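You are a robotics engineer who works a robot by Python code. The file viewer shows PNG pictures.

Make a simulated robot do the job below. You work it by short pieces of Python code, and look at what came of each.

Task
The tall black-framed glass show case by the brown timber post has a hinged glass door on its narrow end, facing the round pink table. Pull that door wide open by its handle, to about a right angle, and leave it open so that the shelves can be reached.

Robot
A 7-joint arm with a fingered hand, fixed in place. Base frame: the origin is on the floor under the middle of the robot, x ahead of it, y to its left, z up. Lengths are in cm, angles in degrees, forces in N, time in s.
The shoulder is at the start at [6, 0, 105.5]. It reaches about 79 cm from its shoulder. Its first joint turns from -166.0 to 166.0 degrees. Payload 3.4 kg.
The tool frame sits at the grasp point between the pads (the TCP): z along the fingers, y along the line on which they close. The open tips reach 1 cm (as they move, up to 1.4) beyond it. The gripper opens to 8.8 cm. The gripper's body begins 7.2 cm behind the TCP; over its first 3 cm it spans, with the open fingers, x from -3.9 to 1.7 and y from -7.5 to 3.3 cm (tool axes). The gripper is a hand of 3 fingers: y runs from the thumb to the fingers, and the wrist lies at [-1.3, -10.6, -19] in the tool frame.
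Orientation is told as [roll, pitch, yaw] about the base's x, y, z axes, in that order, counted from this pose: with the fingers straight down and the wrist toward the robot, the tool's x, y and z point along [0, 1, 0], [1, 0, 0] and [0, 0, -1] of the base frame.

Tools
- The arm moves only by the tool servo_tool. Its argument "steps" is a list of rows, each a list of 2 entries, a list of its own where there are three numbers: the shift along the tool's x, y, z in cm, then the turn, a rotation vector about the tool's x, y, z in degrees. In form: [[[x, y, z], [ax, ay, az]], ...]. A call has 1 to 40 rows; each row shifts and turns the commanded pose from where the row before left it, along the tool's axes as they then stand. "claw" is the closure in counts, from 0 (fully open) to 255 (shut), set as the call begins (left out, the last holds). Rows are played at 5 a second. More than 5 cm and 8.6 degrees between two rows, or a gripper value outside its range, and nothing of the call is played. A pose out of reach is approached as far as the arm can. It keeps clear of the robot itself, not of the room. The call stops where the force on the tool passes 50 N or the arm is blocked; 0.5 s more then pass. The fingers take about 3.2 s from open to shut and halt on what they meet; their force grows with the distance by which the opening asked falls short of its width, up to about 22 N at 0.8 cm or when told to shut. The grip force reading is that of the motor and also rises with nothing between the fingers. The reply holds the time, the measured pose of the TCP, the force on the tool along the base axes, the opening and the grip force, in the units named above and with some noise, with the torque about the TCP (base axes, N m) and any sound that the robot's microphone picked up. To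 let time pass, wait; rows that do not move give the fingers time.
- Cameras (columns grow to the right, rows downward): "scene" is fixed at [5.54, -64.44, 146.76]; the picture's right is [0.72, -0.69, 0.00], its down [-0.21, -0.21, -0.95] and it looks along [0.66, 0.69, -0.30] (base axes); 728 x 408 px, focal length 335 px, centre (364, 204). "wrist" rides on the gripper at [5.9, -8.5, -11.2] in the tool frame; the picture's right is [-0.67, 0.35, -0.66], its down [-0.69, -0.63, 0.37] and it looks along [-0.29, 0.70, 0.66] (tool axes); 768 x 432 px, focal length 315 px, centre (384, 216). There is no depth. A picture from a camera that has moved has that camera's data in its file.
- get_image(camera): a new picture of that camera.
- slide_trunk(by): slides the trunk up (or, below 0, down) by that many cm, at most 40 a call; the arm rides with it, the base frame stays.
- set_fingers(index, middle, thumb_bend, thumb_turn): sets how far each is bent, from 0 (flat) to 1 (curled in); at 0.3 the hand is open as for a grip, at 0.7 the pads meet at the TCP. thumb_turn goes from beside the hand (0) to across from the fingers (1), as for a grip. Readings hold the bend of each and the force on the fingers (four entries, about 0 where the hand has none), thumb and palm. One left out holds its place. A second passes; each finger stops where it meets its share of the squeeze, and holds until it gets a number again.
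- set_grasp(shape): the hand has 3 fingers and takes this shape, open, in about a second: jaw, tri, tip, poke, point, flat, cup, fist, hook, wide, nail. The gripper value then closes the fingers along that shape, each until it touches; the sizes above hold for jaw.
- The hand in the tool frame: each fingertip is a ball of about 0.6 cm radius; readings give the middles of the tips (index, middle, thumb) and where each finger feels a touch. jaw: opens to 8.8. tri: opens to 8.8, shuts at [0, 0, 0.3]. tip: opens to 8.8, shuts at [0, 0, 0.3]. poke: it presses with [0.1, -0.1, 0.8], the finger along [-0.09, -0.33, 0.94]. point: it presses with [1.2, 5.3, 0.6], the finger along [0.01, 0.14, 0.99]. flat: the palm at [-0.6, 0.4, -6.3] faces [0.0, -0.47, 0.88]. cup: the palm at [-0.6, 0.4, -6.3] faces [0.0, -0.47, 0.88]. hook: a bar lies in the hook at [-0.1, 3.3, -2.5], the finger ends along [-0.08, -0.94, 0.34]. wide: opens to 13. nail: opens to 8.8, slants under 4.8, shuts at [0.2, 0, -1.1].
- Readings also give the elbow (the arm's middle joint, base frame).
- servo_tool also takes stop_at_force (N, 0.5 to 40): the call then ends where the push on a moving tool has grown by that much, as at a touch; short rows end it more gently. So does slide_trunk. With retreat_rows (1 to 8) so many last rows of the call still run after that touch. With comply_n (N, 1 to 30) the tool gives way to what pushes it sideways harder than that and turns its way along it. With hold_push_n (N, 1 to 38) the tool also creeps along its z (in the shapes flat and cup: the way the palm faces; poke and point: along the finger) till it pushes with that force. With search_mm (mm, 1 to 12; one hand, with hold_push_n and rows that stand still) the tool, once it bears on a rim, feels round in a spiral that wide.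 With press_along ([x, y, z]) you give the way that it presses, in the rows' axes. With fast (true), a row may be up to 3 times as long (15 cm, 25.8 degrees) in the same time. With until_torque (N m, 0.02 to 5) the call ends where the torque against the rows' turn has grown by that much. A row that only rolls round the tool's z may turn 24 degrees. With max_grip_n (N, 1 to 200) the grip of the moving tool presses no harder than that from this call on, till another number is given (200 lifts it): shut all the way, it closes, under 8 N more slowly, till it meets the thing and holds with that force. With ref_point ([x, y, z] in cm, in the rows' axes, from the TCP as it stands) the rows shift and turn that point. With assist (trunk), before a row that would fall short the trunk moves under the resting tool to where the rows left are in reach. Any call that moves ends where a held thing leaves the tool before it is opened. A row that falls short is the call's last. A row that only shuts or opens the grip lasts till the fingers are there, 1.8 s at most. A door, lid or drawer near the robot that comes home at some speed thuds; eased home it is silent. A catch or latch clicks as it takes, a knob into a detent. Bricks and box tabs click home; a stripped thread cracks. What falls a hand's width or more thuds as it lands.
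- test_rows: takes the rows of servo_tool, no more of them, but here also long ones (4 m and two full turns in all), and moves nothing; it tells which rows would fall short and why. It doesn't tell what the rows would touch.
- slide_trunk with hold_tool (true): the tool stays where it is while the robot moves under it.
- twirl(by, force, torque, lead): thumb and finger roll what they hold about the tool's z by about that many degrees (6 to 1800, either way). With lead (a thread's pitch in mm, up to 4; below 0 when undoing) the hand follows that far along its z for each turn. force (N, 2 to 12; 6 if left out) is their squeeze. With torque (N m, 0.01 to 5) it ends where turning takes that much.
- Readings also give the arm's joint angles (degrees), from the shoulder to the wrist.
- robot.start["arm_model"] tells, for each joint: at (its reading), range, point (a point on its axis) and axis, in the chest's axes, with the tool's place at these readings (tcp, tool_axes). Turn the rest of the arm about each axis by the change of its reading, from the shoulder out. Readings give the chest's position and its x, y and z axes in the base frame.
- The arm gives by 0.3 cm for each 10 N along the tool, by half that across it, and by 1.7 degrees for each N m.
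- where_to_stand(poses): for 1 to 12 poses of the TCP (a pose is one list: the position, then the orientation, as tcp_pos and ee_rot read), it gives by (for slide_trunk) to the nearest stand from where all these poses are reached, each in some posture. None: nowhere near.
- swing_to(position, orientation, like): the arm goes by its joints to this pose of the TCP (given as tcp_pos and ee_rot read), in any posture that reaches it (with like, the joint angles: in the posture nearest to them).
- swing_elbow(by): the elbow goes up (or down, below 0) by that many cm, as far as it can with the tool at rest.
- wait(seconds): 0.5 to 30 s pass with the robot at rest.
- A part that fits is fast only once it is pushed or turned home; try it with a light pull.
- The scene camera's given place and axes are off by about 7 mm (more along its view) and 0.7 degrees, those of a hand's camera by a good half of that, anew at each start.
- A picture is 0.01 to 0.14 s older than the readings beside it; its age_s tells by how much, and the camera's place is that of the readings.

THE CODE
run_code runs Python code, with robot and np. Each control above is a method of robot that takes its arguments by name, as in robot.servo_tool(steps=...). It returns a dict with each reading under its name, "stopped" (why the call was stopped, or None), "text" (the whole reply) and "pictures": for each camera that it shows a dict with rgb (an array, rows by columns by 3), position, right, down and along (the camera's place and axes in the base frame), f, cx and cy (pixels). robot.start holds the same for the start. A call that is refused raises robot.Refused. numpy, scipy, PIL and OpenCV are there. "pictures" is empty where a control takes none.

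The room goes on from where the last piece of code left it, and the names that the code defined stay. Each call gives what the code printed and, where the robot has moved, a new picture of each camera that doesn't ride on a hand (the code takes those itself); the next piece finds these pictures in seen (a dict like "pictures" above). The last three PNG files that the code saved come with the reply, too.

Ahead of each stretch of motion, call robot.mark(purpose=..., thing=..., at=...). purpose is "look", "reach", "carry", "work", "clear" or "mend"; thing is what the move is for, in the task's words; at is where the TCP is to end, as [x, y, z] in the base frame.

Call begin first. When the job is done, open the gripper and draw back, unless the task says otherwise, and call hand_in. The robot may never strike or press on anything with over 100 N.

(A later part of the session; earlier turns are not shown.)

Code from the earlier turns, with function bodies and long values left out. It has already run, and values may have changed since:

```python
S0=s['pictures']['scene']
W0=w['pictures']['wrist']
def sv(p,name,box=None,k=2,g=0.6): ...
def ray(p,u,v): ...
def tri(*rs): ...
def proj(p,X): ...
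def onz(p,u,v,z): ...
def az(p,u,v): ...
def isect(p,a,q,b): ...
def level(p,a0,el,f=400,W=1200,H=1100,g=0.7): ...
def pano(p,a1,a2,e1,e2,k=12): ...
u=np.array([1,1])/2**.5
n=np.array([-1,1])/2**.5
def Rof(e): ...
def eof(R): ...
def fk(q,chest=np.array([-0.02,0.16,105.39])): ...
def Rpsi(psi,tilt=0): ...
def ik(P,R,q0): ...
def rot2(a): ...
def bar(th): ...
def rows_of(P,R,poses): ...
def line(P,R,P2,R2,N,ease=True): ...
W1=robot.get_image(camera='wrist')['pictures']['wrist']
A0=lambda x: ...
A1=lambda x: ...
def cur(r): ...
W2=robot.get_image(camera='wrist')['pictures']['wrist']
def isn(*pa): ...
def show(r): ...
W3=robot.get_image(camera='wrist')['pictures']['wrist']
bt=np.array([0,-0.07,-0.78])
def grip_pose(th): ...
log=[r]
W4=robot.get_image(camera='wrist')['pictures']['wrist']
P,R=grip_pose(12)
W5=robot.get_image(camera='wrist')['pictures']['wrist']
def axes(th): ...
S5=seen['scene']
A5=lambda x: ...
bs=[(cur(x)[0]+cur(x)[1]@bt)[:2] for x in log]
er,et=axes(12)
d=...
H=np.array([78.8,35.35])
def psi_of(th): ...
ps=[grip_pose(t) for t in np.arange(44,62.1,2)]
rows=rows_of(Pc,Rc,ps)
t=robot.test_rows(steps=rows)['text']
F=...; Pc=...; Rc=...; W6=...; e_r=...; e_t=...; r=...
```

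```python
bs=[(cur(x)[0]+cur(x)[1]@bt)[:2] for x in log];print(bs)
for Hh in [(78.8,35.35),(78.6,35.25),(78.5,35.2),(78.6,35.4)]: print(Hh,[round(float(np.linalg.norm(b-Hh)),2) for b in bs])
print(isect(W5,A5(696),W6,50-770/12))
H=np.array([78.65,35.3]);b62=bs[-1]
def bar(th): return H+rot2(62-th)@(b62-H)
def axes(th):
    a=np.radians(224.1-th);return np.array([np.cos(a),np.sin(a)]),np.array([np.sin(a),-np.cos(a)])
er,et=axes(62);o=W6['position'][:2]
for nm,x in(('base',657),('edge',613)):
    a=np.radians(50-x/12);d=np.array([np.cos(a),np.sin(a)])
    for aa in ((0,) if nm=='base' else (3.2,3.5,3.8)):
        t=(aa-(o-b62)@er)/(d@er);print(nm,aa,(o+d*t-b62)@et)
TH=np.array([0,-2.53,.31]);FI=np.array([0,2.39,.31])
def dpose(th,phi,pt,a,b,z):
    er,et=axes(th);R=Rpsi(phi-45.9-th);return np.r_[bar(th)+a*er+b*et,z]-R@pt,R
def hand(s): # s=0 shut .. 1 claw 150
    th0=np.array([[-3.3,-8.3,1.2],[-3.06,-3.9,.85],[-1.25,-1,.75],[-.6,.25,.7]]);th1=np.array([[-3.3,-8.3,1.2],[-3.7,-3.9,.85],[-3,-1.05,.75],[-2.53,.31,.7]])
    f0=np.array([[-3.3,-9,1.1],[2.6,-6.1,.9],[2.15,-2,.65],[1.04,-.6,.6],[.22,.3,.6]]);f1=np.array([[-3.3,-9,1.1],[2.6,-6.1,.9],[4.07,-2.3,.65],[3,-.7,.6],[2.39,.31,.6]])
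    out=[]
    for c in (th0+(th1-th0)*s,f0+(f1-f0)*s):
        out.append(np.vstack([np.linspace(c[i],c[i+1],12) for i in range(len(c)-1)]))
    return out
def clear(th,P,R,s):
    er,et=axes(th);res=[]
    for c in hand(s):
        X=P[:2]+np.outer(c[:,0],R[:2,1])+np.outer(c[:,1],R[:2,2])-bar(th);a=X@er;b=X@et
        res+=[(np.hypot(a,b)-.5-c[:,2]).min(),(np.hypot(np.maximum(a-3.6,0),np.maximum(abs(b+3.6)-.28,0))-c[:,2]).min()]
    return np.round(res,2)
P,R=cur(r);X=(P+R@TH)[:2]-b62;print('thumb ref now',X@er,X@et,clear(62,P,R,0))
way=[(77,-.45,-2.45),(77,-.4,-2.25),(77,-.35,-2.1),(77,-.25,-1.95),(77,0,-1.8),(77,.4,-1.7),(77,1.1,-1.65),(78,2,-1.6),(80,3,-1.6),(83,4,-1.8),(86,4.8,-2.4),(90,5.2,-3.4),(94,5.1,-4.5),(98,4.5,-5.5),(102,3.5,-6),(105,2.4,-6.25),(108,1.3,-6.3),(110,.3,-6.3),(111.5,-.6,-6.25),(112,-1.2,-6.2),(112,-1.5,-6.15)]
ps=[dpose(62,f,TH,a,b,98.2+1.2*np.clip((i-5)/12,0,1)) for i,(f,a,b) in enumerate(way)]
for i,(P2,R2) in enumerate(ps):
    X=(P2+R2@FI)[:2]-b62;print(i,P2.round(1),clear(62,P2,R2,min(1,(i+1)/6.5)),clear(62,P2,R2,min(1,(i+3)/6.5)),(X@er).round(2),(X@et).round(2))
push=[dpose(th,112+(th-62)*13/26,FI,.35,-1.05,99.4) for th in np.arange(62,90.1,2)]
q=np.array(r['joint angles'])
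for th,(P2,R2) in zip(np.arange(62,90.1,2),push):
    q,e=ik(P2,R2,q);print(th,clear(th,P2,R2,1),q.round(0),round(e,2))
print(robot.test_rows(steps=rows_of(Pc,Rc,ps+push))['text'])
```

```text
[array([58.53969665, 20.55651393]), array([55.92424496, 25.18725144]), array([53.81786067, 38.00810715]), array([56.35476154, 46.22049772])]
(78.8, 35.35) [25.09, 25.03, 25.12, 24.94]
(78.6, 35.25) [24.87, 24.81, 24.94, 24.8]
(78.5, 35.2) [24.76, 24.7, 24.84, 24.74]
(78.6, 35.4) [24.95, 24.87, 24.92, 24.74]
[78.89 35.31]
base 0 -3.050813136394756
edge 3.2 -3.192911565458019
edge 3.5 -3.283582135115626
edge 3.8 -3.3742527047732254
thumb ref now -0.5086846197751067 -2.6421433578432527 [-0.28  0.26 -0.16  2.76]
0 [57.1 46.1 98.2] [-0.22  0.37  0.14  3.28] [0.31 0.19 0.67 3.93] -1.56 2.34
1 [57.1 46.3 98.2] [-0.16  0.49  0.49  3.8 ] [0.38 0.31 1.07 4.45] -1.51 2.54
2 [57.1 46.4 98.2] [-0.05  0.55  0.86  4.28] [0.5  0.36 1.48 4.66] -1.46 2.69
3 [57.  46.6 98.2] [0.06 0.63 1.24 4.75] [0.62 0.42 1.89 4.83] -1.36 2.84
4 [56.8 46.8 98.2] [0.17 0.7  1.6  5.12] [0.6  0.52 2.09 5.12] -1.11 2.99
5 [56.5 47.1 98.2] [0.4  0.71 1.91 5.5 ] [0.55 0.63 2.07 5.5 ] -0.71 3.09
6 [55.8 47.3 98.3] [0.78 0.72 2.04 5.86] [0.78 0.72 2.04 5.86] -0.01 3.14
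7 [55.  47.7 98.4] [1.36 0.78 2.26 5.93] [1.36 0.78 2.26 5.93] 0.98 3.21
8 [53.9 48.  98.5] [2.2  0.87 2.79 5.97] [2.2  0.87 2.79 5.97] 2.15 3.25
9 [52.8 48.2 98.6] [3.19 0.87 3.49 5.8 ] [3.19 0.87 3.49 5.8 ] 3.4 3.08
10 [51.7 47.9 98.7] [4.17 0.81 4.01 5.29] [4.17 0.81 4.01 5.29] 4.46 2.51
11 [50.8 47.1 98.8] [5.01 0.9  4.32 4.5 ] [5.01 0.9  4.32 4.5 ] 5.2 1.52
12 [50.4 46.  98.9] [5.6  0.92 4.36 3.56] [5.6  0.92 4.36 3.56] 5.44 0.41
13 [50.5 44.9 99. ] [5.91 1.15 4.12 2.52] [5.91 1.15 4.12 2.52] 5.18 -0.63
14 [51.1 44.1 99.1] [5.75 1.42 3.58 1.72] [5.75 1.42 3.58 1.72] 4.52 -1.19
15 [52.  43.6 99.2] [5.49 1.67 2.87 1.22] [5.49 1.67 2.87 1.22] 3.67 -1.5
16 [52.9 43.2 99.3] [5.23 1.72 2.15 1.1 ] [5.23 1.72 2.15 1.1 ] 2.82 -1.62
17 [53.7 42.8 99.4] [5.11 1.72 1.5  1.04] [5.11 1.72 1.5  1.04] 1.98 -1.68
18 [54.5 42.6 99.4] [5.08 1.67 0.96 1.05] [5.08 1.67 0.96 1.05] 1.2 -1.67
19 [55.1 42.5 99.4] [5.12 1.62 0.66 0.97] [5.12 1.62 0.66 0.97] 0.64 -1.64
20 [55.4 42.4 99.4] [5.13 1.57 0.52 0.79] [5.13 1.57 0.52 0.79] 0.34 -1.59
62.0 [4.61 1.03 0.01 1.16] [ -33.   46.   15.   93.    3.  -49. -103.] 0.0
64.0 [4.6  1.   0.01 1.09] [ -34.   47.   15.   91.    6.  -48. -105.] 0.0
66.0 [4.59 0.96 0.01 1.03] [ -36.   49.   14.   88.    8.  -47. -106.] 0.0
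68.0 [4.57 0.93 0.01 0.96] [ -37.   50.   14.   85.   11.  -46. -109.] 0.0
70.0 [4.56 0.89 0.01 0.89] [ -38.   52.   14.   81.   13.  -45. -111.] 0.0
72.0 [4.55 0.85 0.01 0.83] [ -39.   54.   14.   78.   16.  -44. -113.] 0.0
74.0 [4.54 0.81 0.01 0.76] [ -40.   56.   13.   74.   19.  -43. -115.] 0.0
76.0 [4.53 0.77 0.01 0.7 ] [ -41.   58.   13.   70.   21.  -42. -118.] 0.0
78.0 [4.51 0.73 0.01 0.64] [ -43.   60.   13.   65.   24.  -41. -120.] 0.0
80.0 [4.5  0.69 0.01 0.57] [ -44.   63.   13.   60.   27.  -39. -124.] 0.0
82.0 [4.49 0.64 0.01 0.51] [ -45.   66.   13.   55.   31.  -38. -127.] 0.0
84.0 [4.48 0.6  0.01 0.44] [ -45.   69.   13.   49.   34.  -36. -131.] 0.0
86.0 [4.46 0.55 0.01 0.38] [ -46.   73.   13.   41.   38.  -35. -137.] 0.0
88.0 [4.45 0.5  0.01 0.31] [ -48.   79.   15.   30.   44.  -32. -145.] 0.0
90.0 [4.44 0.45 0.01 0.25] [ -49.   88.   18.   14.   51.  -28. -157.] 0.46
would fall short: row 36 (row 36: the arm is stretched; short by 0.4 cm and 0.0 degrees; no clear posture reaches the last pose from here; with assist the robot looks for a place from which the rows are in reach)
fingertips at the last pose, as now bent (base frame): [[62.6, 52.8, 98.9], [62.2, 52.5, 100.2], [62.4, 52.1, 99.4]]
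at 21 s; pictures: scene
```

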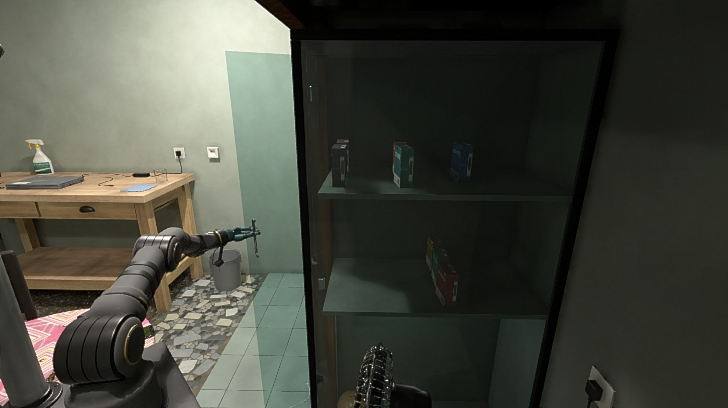

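```python
robot.mark(purpose='reach',thing='handle of the glass door, from behind the bar',at=ps[-1][0].tolist())
r=robot.servo_tool(steps=rows_of(Pc,Rc,ps[:6]),claw=150);Pc,Rc=ps[5]
print(r['text'])
W7=robot.get_image(camera='wrist')['pictures']['wrist']
sv(pano(W7,50,-50,45,-35),'p.png',k=1,g=.75)
if r['stopped'] is None and max(r['finger forces'])<1:
    r=robot.servo_tool(steps=rows_of(Pc,Rc,ps[6:17]));Pc,Rc=ps[16]
    print(r['text'])
    W8=robot.get_image(camera='wrist')['pictures']['wrist']
    sv(pano(W8,80,-20,45,-35),'p2.png',k=1,g=.75)
```

```text
t: 23.3
tcp_pos: [56.38, 47.1, 98.34]
ee_rot: [-90.0, 0.2, 59.2]
ft_force: [0.5, -0.3, 0.1]
moment: [-0.03, -0.01, 0.0]
grip_width: 3.49
finger_force: 0.0
shape: jaw
bend: [0.53, 0.54, 0.55, 1.0]
finger forces: [0.0, 0.0, 0.0, 0.0, 0.0, 0.0]
fingertips: [[0.57, 2.39, 0.37], [-0.96, 2.46, 0.38], [-0.04, -2.46, 0.33]]
joint angles: [-56.3, 73.7, 6.6, 41.4, 66.7, -58.4, -150.7]
elbow: [20.04, 21.74, 109.49]
joints allow a turn about the tool's z of: [30.0, -10.0]
trunk travel left (down, up): [-52.8, 6.2]
chest position: [-0.08, 0.21, 105.52]
chest axes: [[1.0, 0.0, 0.0002], [0.0, 1.0, -0.0015], [-0.0002, 0.0015, 1.0]]
t: 26.0
tcp_pos: [52.84, 43.09, 99.19]
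ee_rot: [-89.8, -0.1, 90.0]
ft_force: [-0.1, 0.2, -0.1]
moment: [0.01, 0.0, -0.01]
grip_width: 3.47
finger_force: 0.1
shape: jaw
bend: [0.53, 0.54, 0.55, 1.0]
finger forces: [0.1, 0.0, 0.1, 0.1, 0.0, 0.0]
fingertips: [[0.57, 2.39, 0.37], [-0.96, 2.46, 0.38], [-0.04, -2.46, 0.33]]
joint angles: [-48.6, 42.8, 0.9, 97.3, 15.9, -51.3, -100.6]
elbow: [19.14, 15.17, 122.2]
joints allow a turn about the tool's z of: [120.0, -40.0]
trunk travel left (down, up): [-52.8, 6.2]
chest position: [-0.08, 0.18, 105.52]
chest axes: [[1.0, 0.0, 0.0003], [0.0, 1.0, -0.0013], [-0.0003, 0.0013, 1.0]]
at 26 s; pictures: scene, p.png, p2.png
```

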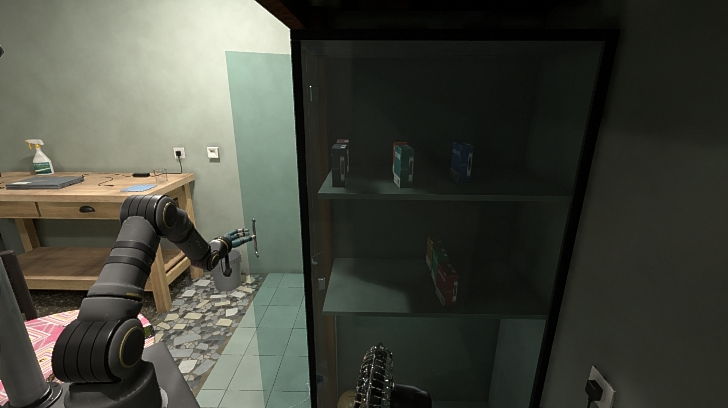

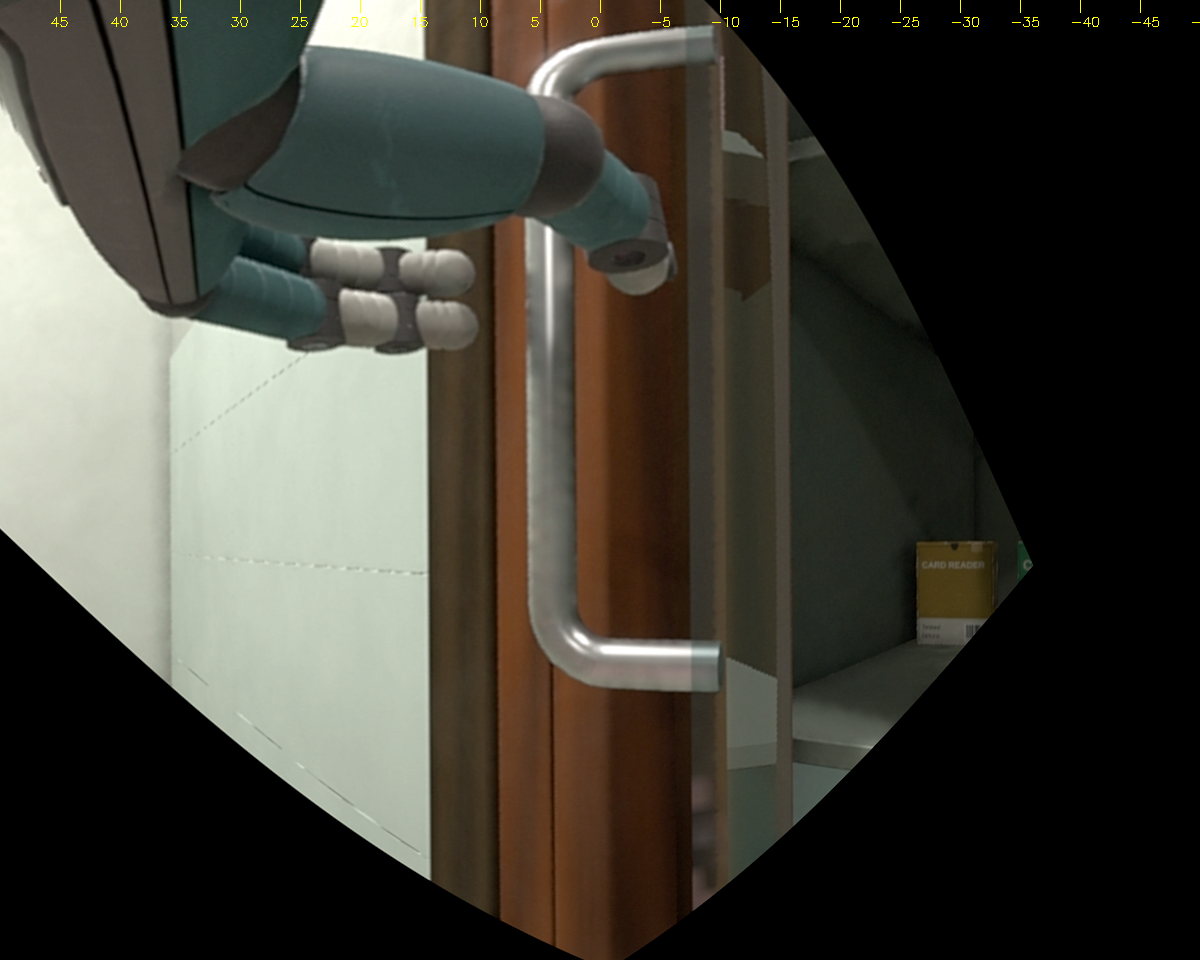

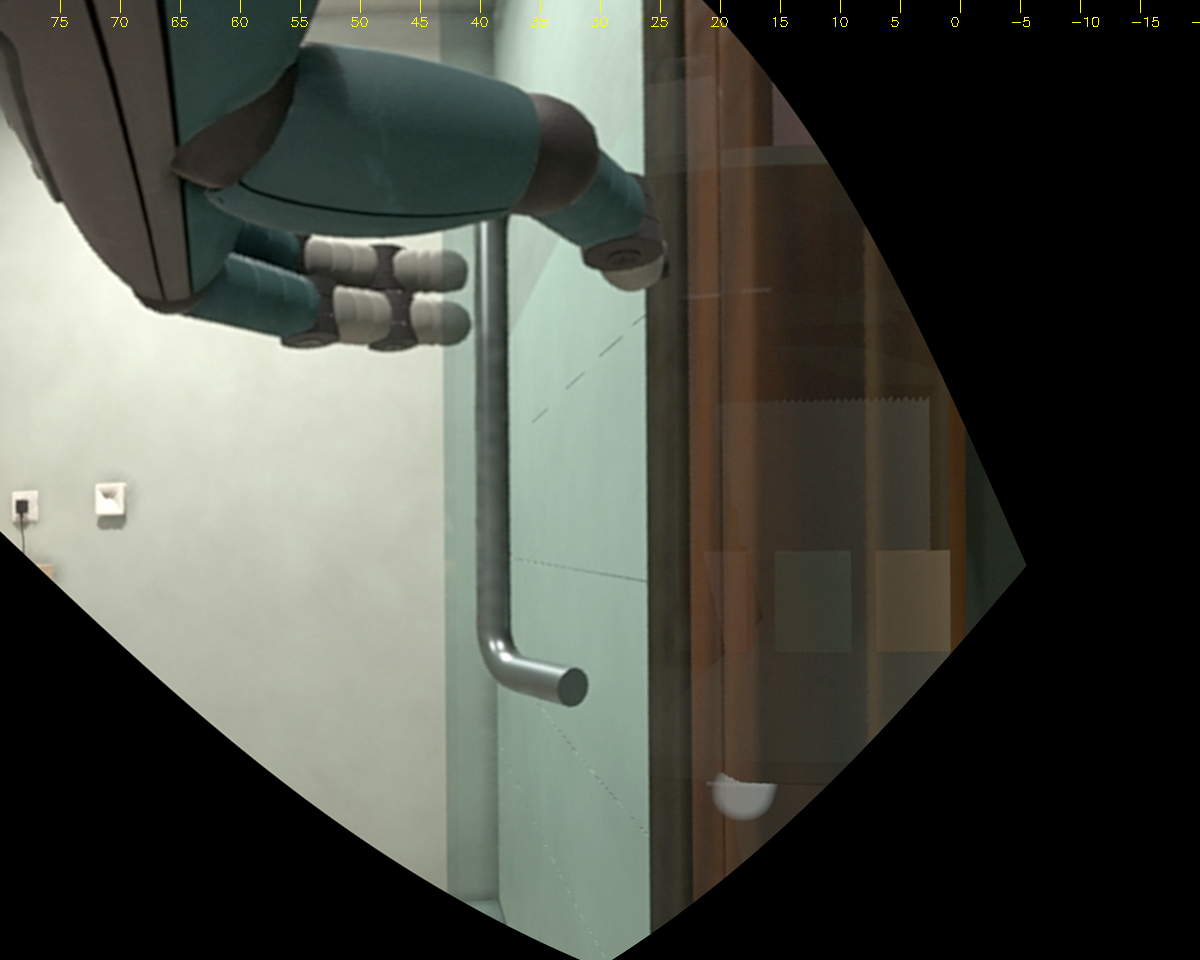

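```python
er,et=axes(62)
for nm,a,b in [('bar',552,493),('base',719,573),('edge',691,445)]:
    x=isect(W7,50-a/12,W8,80-b/12)-b62;print(nm,(x@er).round(2),(x@et).round(2))
P,R=cur(r)
for t in r['fingertips']:
    d=P+R@t-W8['position'];print((80-np.degrees(np.arctan2(d[1],d[0])))*12)
```

```text
bar 0.25 0.11
base 0.17 -3.16
edge 3.62 -3.26
443.6720097057383
441.9870724586101
633.6025289289319
at 26 s; pictures: none, as the robot has not moved
```

```python
def ppose(th,a=.45,b=-1.0): return dpose(th,112+(th-62)*13/26,FI,a,b,99.4)
seq=[dpose(62,110,FI,2.0,-1.6,99.4),dpose(62,111.3,FI,1.2,-1.55,99.4),dpose(62,112,FI,.65,-1.45,99.4),ppose(62,.45,-1.15)]+[ppose(t) for t in (62.5,63.3,64.5,66,68,70,72,73.7,75,76)]
robot.mark(purpose='work',thing='glass door, drawn wide open by its handle',at=ppose(88)[0].tolist())
r=robot.servo_tool(steps=rows_of(Pc,Rc,seq),stop_at_force=12);Pc,Rc=seq[-1]
print(r['text']);print(Pc)
W9=robot.get_image(camera='wrist')['pictures']['wrist']
sv(pano(W9,70,-30,45,-35),'p2.png',k=1,g=.75)
```

```text
t: 30.4
tcp_pos: [58.22, 48.2, 99.49]
ee_rot: [-89.7, 0.1, 87.4]
ft_force: [-0.7, -1.9, 1.2]
moment: [0.02, -0.02, 0.01]
grip_width: 3.59
finger_force: 0.1
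shape: jaw
bend: [0.54, 0.53, 0.55, 1.0]
finger forces: [0.0, 1.8, 0.0, 0.0, 0.1, 0.1]
fingertips: [[0.49, 2.34, 0.29], [-0.9, 2.52, 0.41], [-0.04, -2.46, 0.33]]
touch: [-, [-0.92, 2.96, 0.66], -]
joint angles: [-50.5, 56.8, -1.4, 70.3, 24.7, -39.1, -108.2]
elbow: [21.11, 18.32, 116.87]
joints allow a turn about the tool's z of: [70.0, -20.0]
trunk travel left (down, up): [-52.8, 6.2]
chest position: [-0.09, 0.17, 105.52]
chest axes: [[1.0, 0.0, 0.0004], [0.0, 1.0, -0.0012], [-0.0004, 0.0012, 1.0]]
[58.3179372  48.30738873 99.4       ]
at 30 s; pictures: scene, p2.png
```

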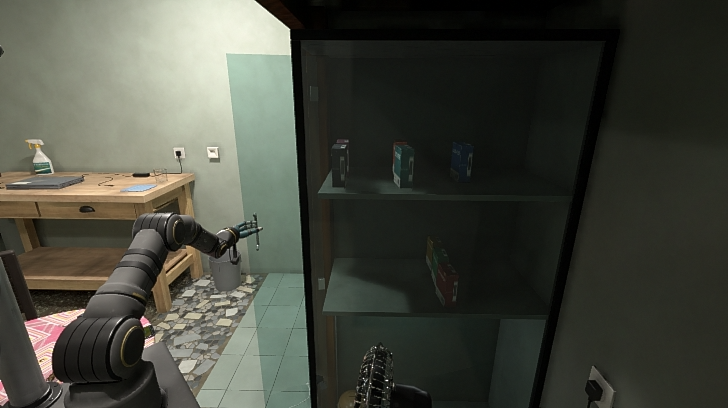

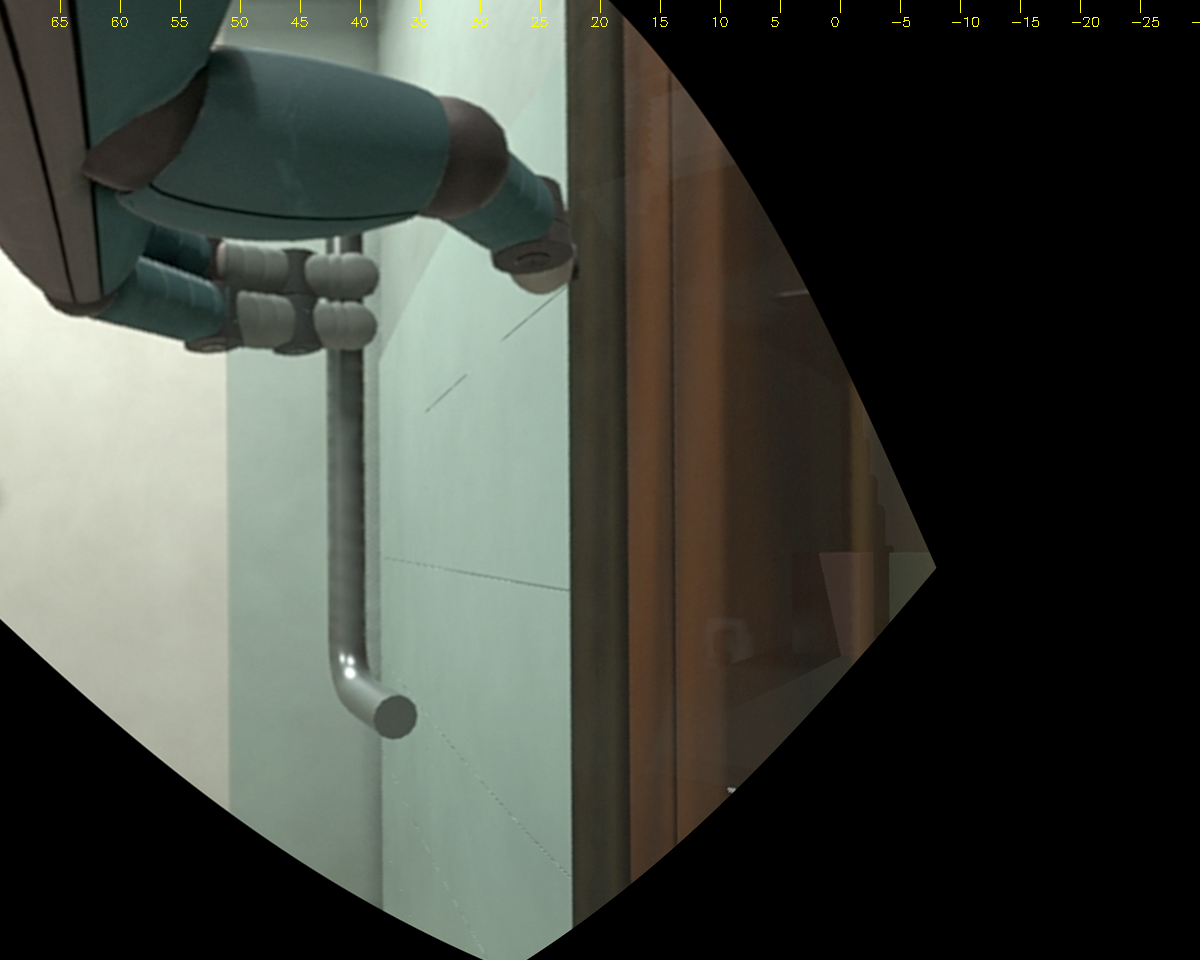

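```python
def ppose2(th):
    s=(th-76)/13.5
    return dpose(th,119+8.5*s,FI,.45+.3*min(1,2*s),-1.0,99.4+.4*s)
for end in (89.5,89,88.5,88,87):
    seq=[ppose2(76+(end-76)*s) for s in (.07,.18,.32,.46,.6,.72,.82,.9,.96,1)]
    t=robot.test_rows(steps=rows_of(Pc,Rc,seq))['text'];print(end,t[:120])
    if t.startswith('every'):
        robot.mark(purpose='work',thing='glass door, drawn wide open by its handle',at=seq[-1][0].tolist())
        r=robot.servo_tool(steps=rows_of(Pc,Rc,seq),stop_at_force=7);Pc,Rc=seq[-1]
        print(r['text']);print(Pc);break
W10=robot.get_image(camera='wrist')['pictures']['wrist']
sv(pano(W10,70,-30,45,-35),'p2.png',k=1,g=.75)
```

```text
89.5 every row is in reach
fingertips at the last pose, as now bent (base frame): [[62.6, 55.1, 99.3], [62.7, 55.2, 100.7], [
t: 33.5
tcp_pos: [61.17, 52.7, 99.79]
ee_rot: [-89.9, 0.4, 83.0]
ft_force: [-8.2, -4.0, -0.5]
moment: [0.02, -0.04, 0.13]
grip_width: 3.22
finger_force: 0.1
shape: jaw
bend: [0.56, 0.54, 0.55, 1.0]
finger forces: [3.4, 5.0, 0.0, 0.0, 0.0, 0.0]
fingertips: [[0.45, 2.08, 0.43], [-0.81, 2.32, 0.26], [-0.04, -2.46, 0.33]]
touch: [[0.19, 2.27, 1.02], [-0.87, 2.39, 0.92], -]
joint angles: [-52.5, 76.3, -3.0, 33.3, 52.1, -28.0, -135.6]
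elbow: [21.96, 20.7, 108.51]
joints allow a turn about the tool's z of: [20.0, 0.0]
trunk travel left (down, up): [-52.8, 6.2]
chest position: [-0.11, 0.18, 105.59]
chest axes: [[1.0, -0.0001, 0.0012], [0.0001, 1.0, -0.0008], [-0.0012, 0.0008, 1.0]]
stopped in row 10: the force on the tool changed by as much as was asked; the commanded pose now lies on the row's line, as far along as the tool got
[62.0422154 52.7885519 99.8      ]
at 34 s; pictures: scene, p2.png
```

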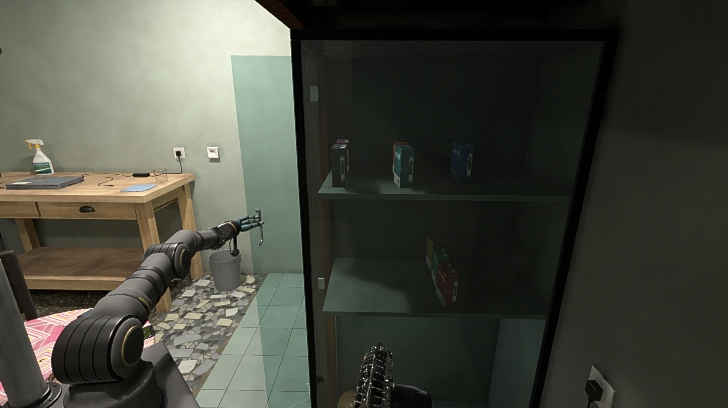

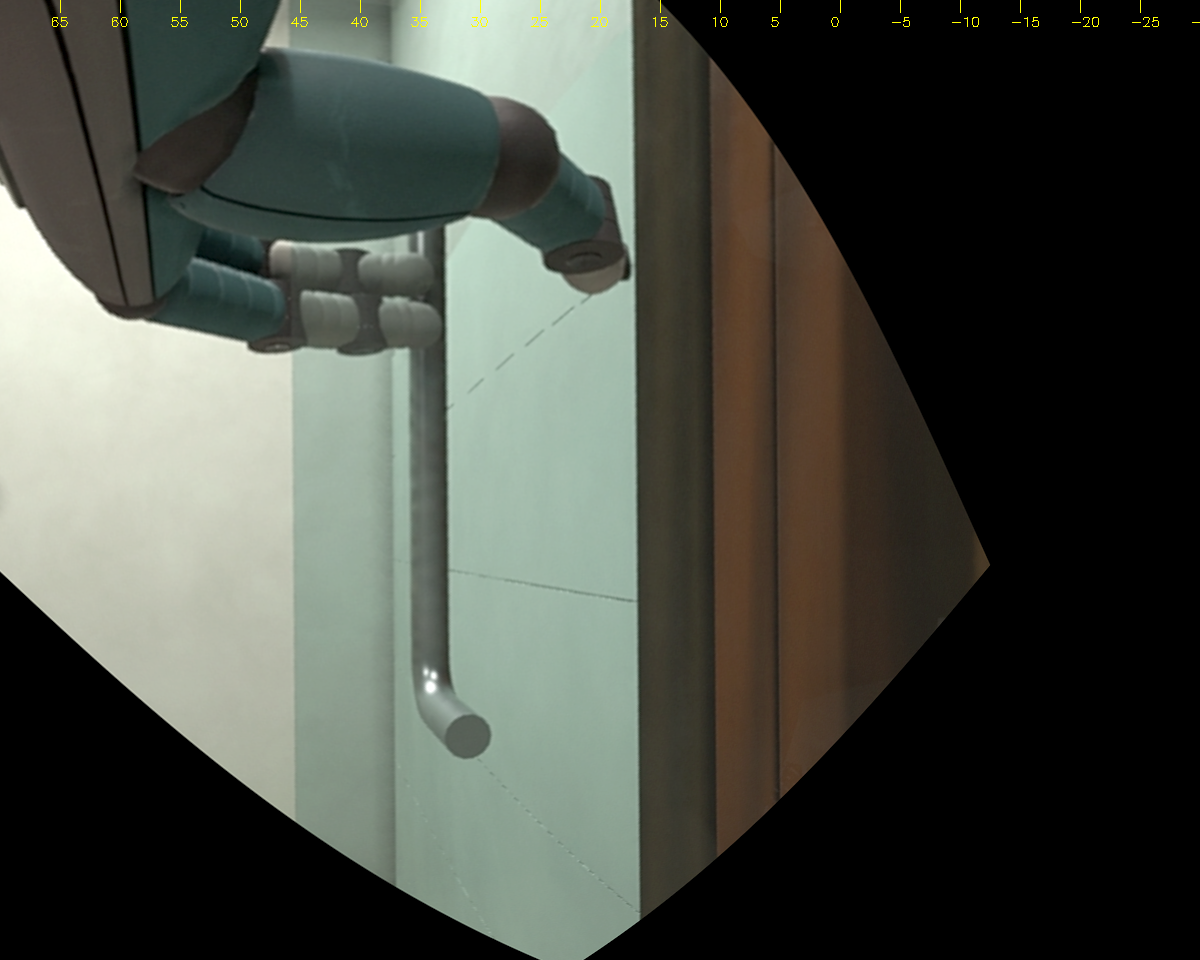

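```python
P,R=cur(r);bb=(P+R@np.array([0,2.42,1.42]))[:2]
ang=lambda v:np.degrees(np.arctan2(v[1],v[0]))%360
thf=ang(bs[0]-H)-ang(bb-H);print('door',thf,bb,bar(thf))
thm=62+ang(b62-H)-ang(bb-H)
er,et=axes(thm);X=(P+R@FI)[:2]-bar(thm);print(X@er,X@et)
way=[(128,.8,-1.3),(127,1.4,-1.6),(126,2.5,-1.65),(126,3.8,-1.7),(126,5,-2.1),(126,6,-3.2),(126,6.6,-5),(126,7,-7.5),(126,7.2,-10.3),(126,7.3,-13),(126,7.3,-15),(126,7.3,-16)]
seq=[dpose(thm,f,FI,a,b,99.8) for f,a,b in way]
for p in seq: print(clear(thm,*p,1))
rows=rows_of(P,R,seq);t=robot.test_rows(steps=rows)['text'];print(t[:150])
if t.startswith('every'):
    robot.mark(purpose='clear',thing='handle of the glass door',at=seq[-1][0].tolist())
    r=robot.servo_tool(steps=rows[:5]);print(r['stopped'],r['ft_force'],r['finger forces'])
    if r['stopped'] is None and max(r['finger forces'])<1:
        r=robot.servo_tool(steps=rows[5:],claw=0);print(r['text'])
W11=robot.get_image(camera='wrist')['pictures']['wrist']
sv(pano(W11,70,-30,45,-35),'p2.png',k=1,g=.75)
```

```text
door 87.45749240247304 [62.8743279  54.92883178] [63.21361192 54.74358124]
1.2330608120301387 -0.6261063454472046
[4.44 0.6  0.43 0.41]
[4.55 0.95 1.03 0.85]
[4.44 1.05 1.9  0.97]
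[4.55 1.1  3.06 1.03]
[5.24 1.5  4.32 1.26]
[6.62 2.6  5.7  1.8 ]
[8.52 4.4  7.18 2.6 ]
[10.99  6.92  9.16  4.37]
[13.72  9.72 11.47  6.76]
[16.34 12.43 13.81  9.24]
[18.29 14.42 15.58 11.12]
[19.26 15.42 16.49 12.07]
every row is in reach
fingertips at the last pose, as now bent (base frame): [[47.1, 47.5, 99.3], [47.1, 47.7, 100.7], [46.4, 42.9, 99.7]]
None [-0.1, 0.5, 0.8] [0.0, 0.0, 0.0, 0.0, 0.0, 0.0]
t: 36.9
tcp_pos: [46.56, 45.45, 99.68]
ee_rot: [-89.7, -0.5, 82.5]
ft_force: [-0.2, -0.9, 0.4]
moment: [0.01, 0.02, 0.0]
grip_width: 8.18
finger_force: 0.1
shape: jaw
bend: [0.33, 0.3, 0.34, 0.97]
finger forces: [0.1, 0.1, 0.0, 0.1, 0.0, 0.1]
fingertips: [[0.52, 4.6, 0.26], [-0.96, 5.07, 0.31], [-0.02, -4.95, 0.2]]
joint angles: [-64.3, 41.8, -3.4, 98.4, 39.9, -56.2, -111.8]
elbow: [14.91, 17.95, 122.78]
joints allow a turn about the tool's z of: [110.0, -30.0]
trunk travel left (down, up): [-52.8, 6.2]
chest position: [-0.08, 0.25, 105.51]
chest axes: [[1.0, 0.0, 0.0005], [0.0, 1.0, -0.0013], [-0.0005, 0.0013, 1.0]]
at 37 s; pictures: scene, p2.png
```

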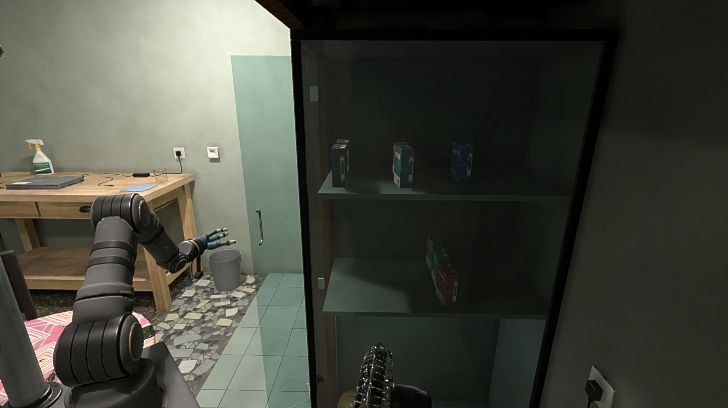

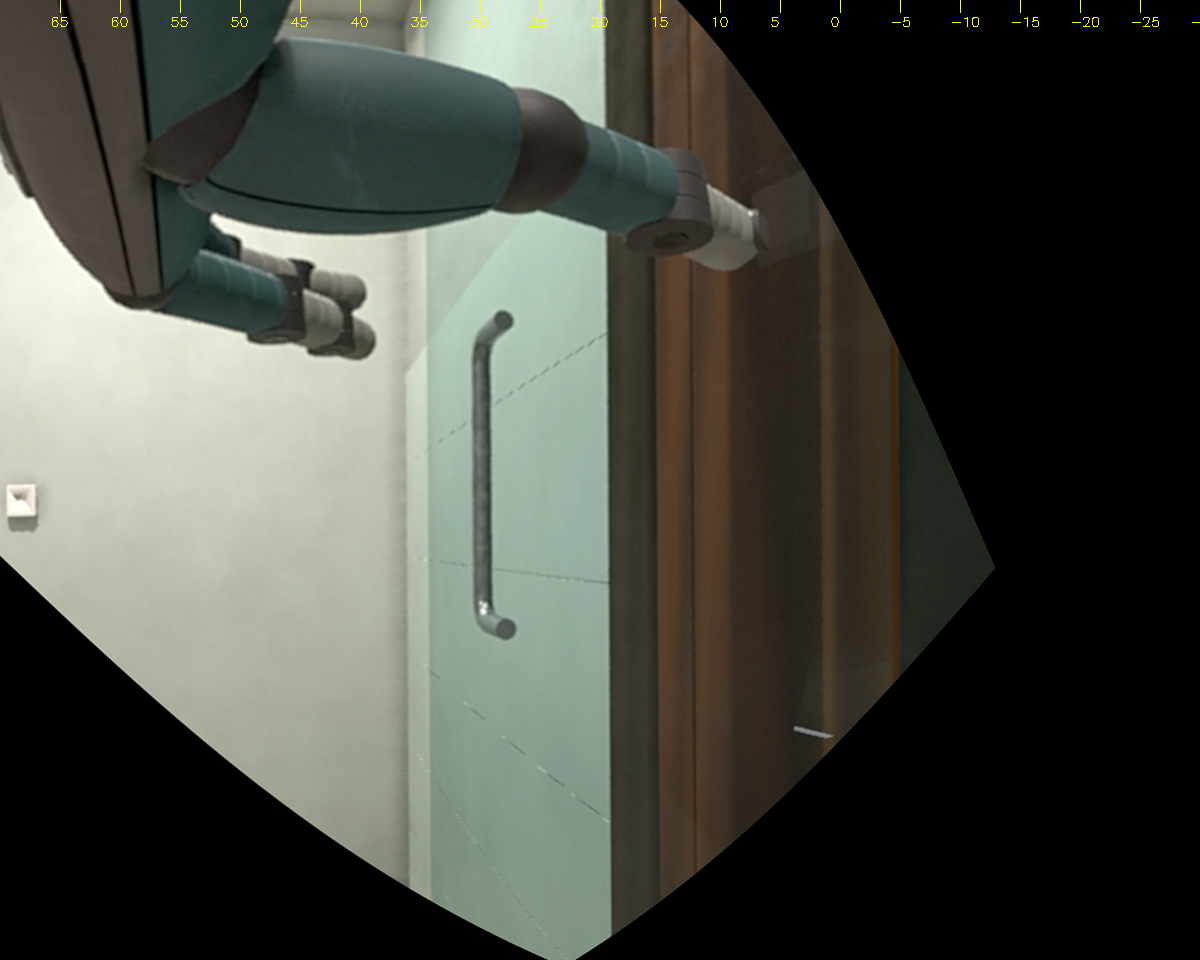

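```python
Sf=robot.get_image(camera='scene')['pictures']['scene']
x=isect(W11,70-483/12,Sf,az(Sf,260.6,227)-.3);print(x,'door angle',ang(bs[0]-H)-ang(x-H))
sv(np.hstack([S0['rgb'][:,200:640],Sf['rgb'][:,200:640]]),'cmp.png',k=1.7)
```

```text
[63.32 55.19] door angle 88.62345151978715
at 39 s; pictures: cmp.png
```

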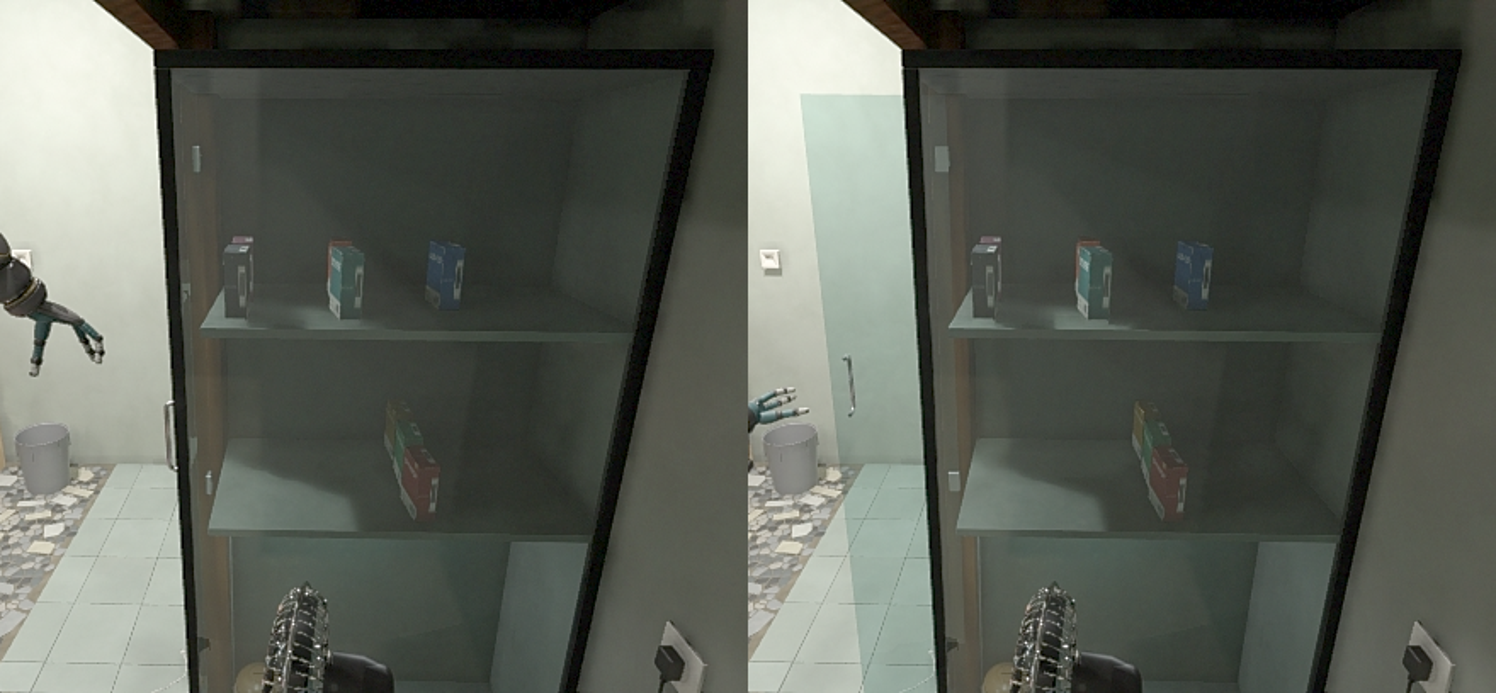

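Request:
hand_in()

```text
Handed in.
```

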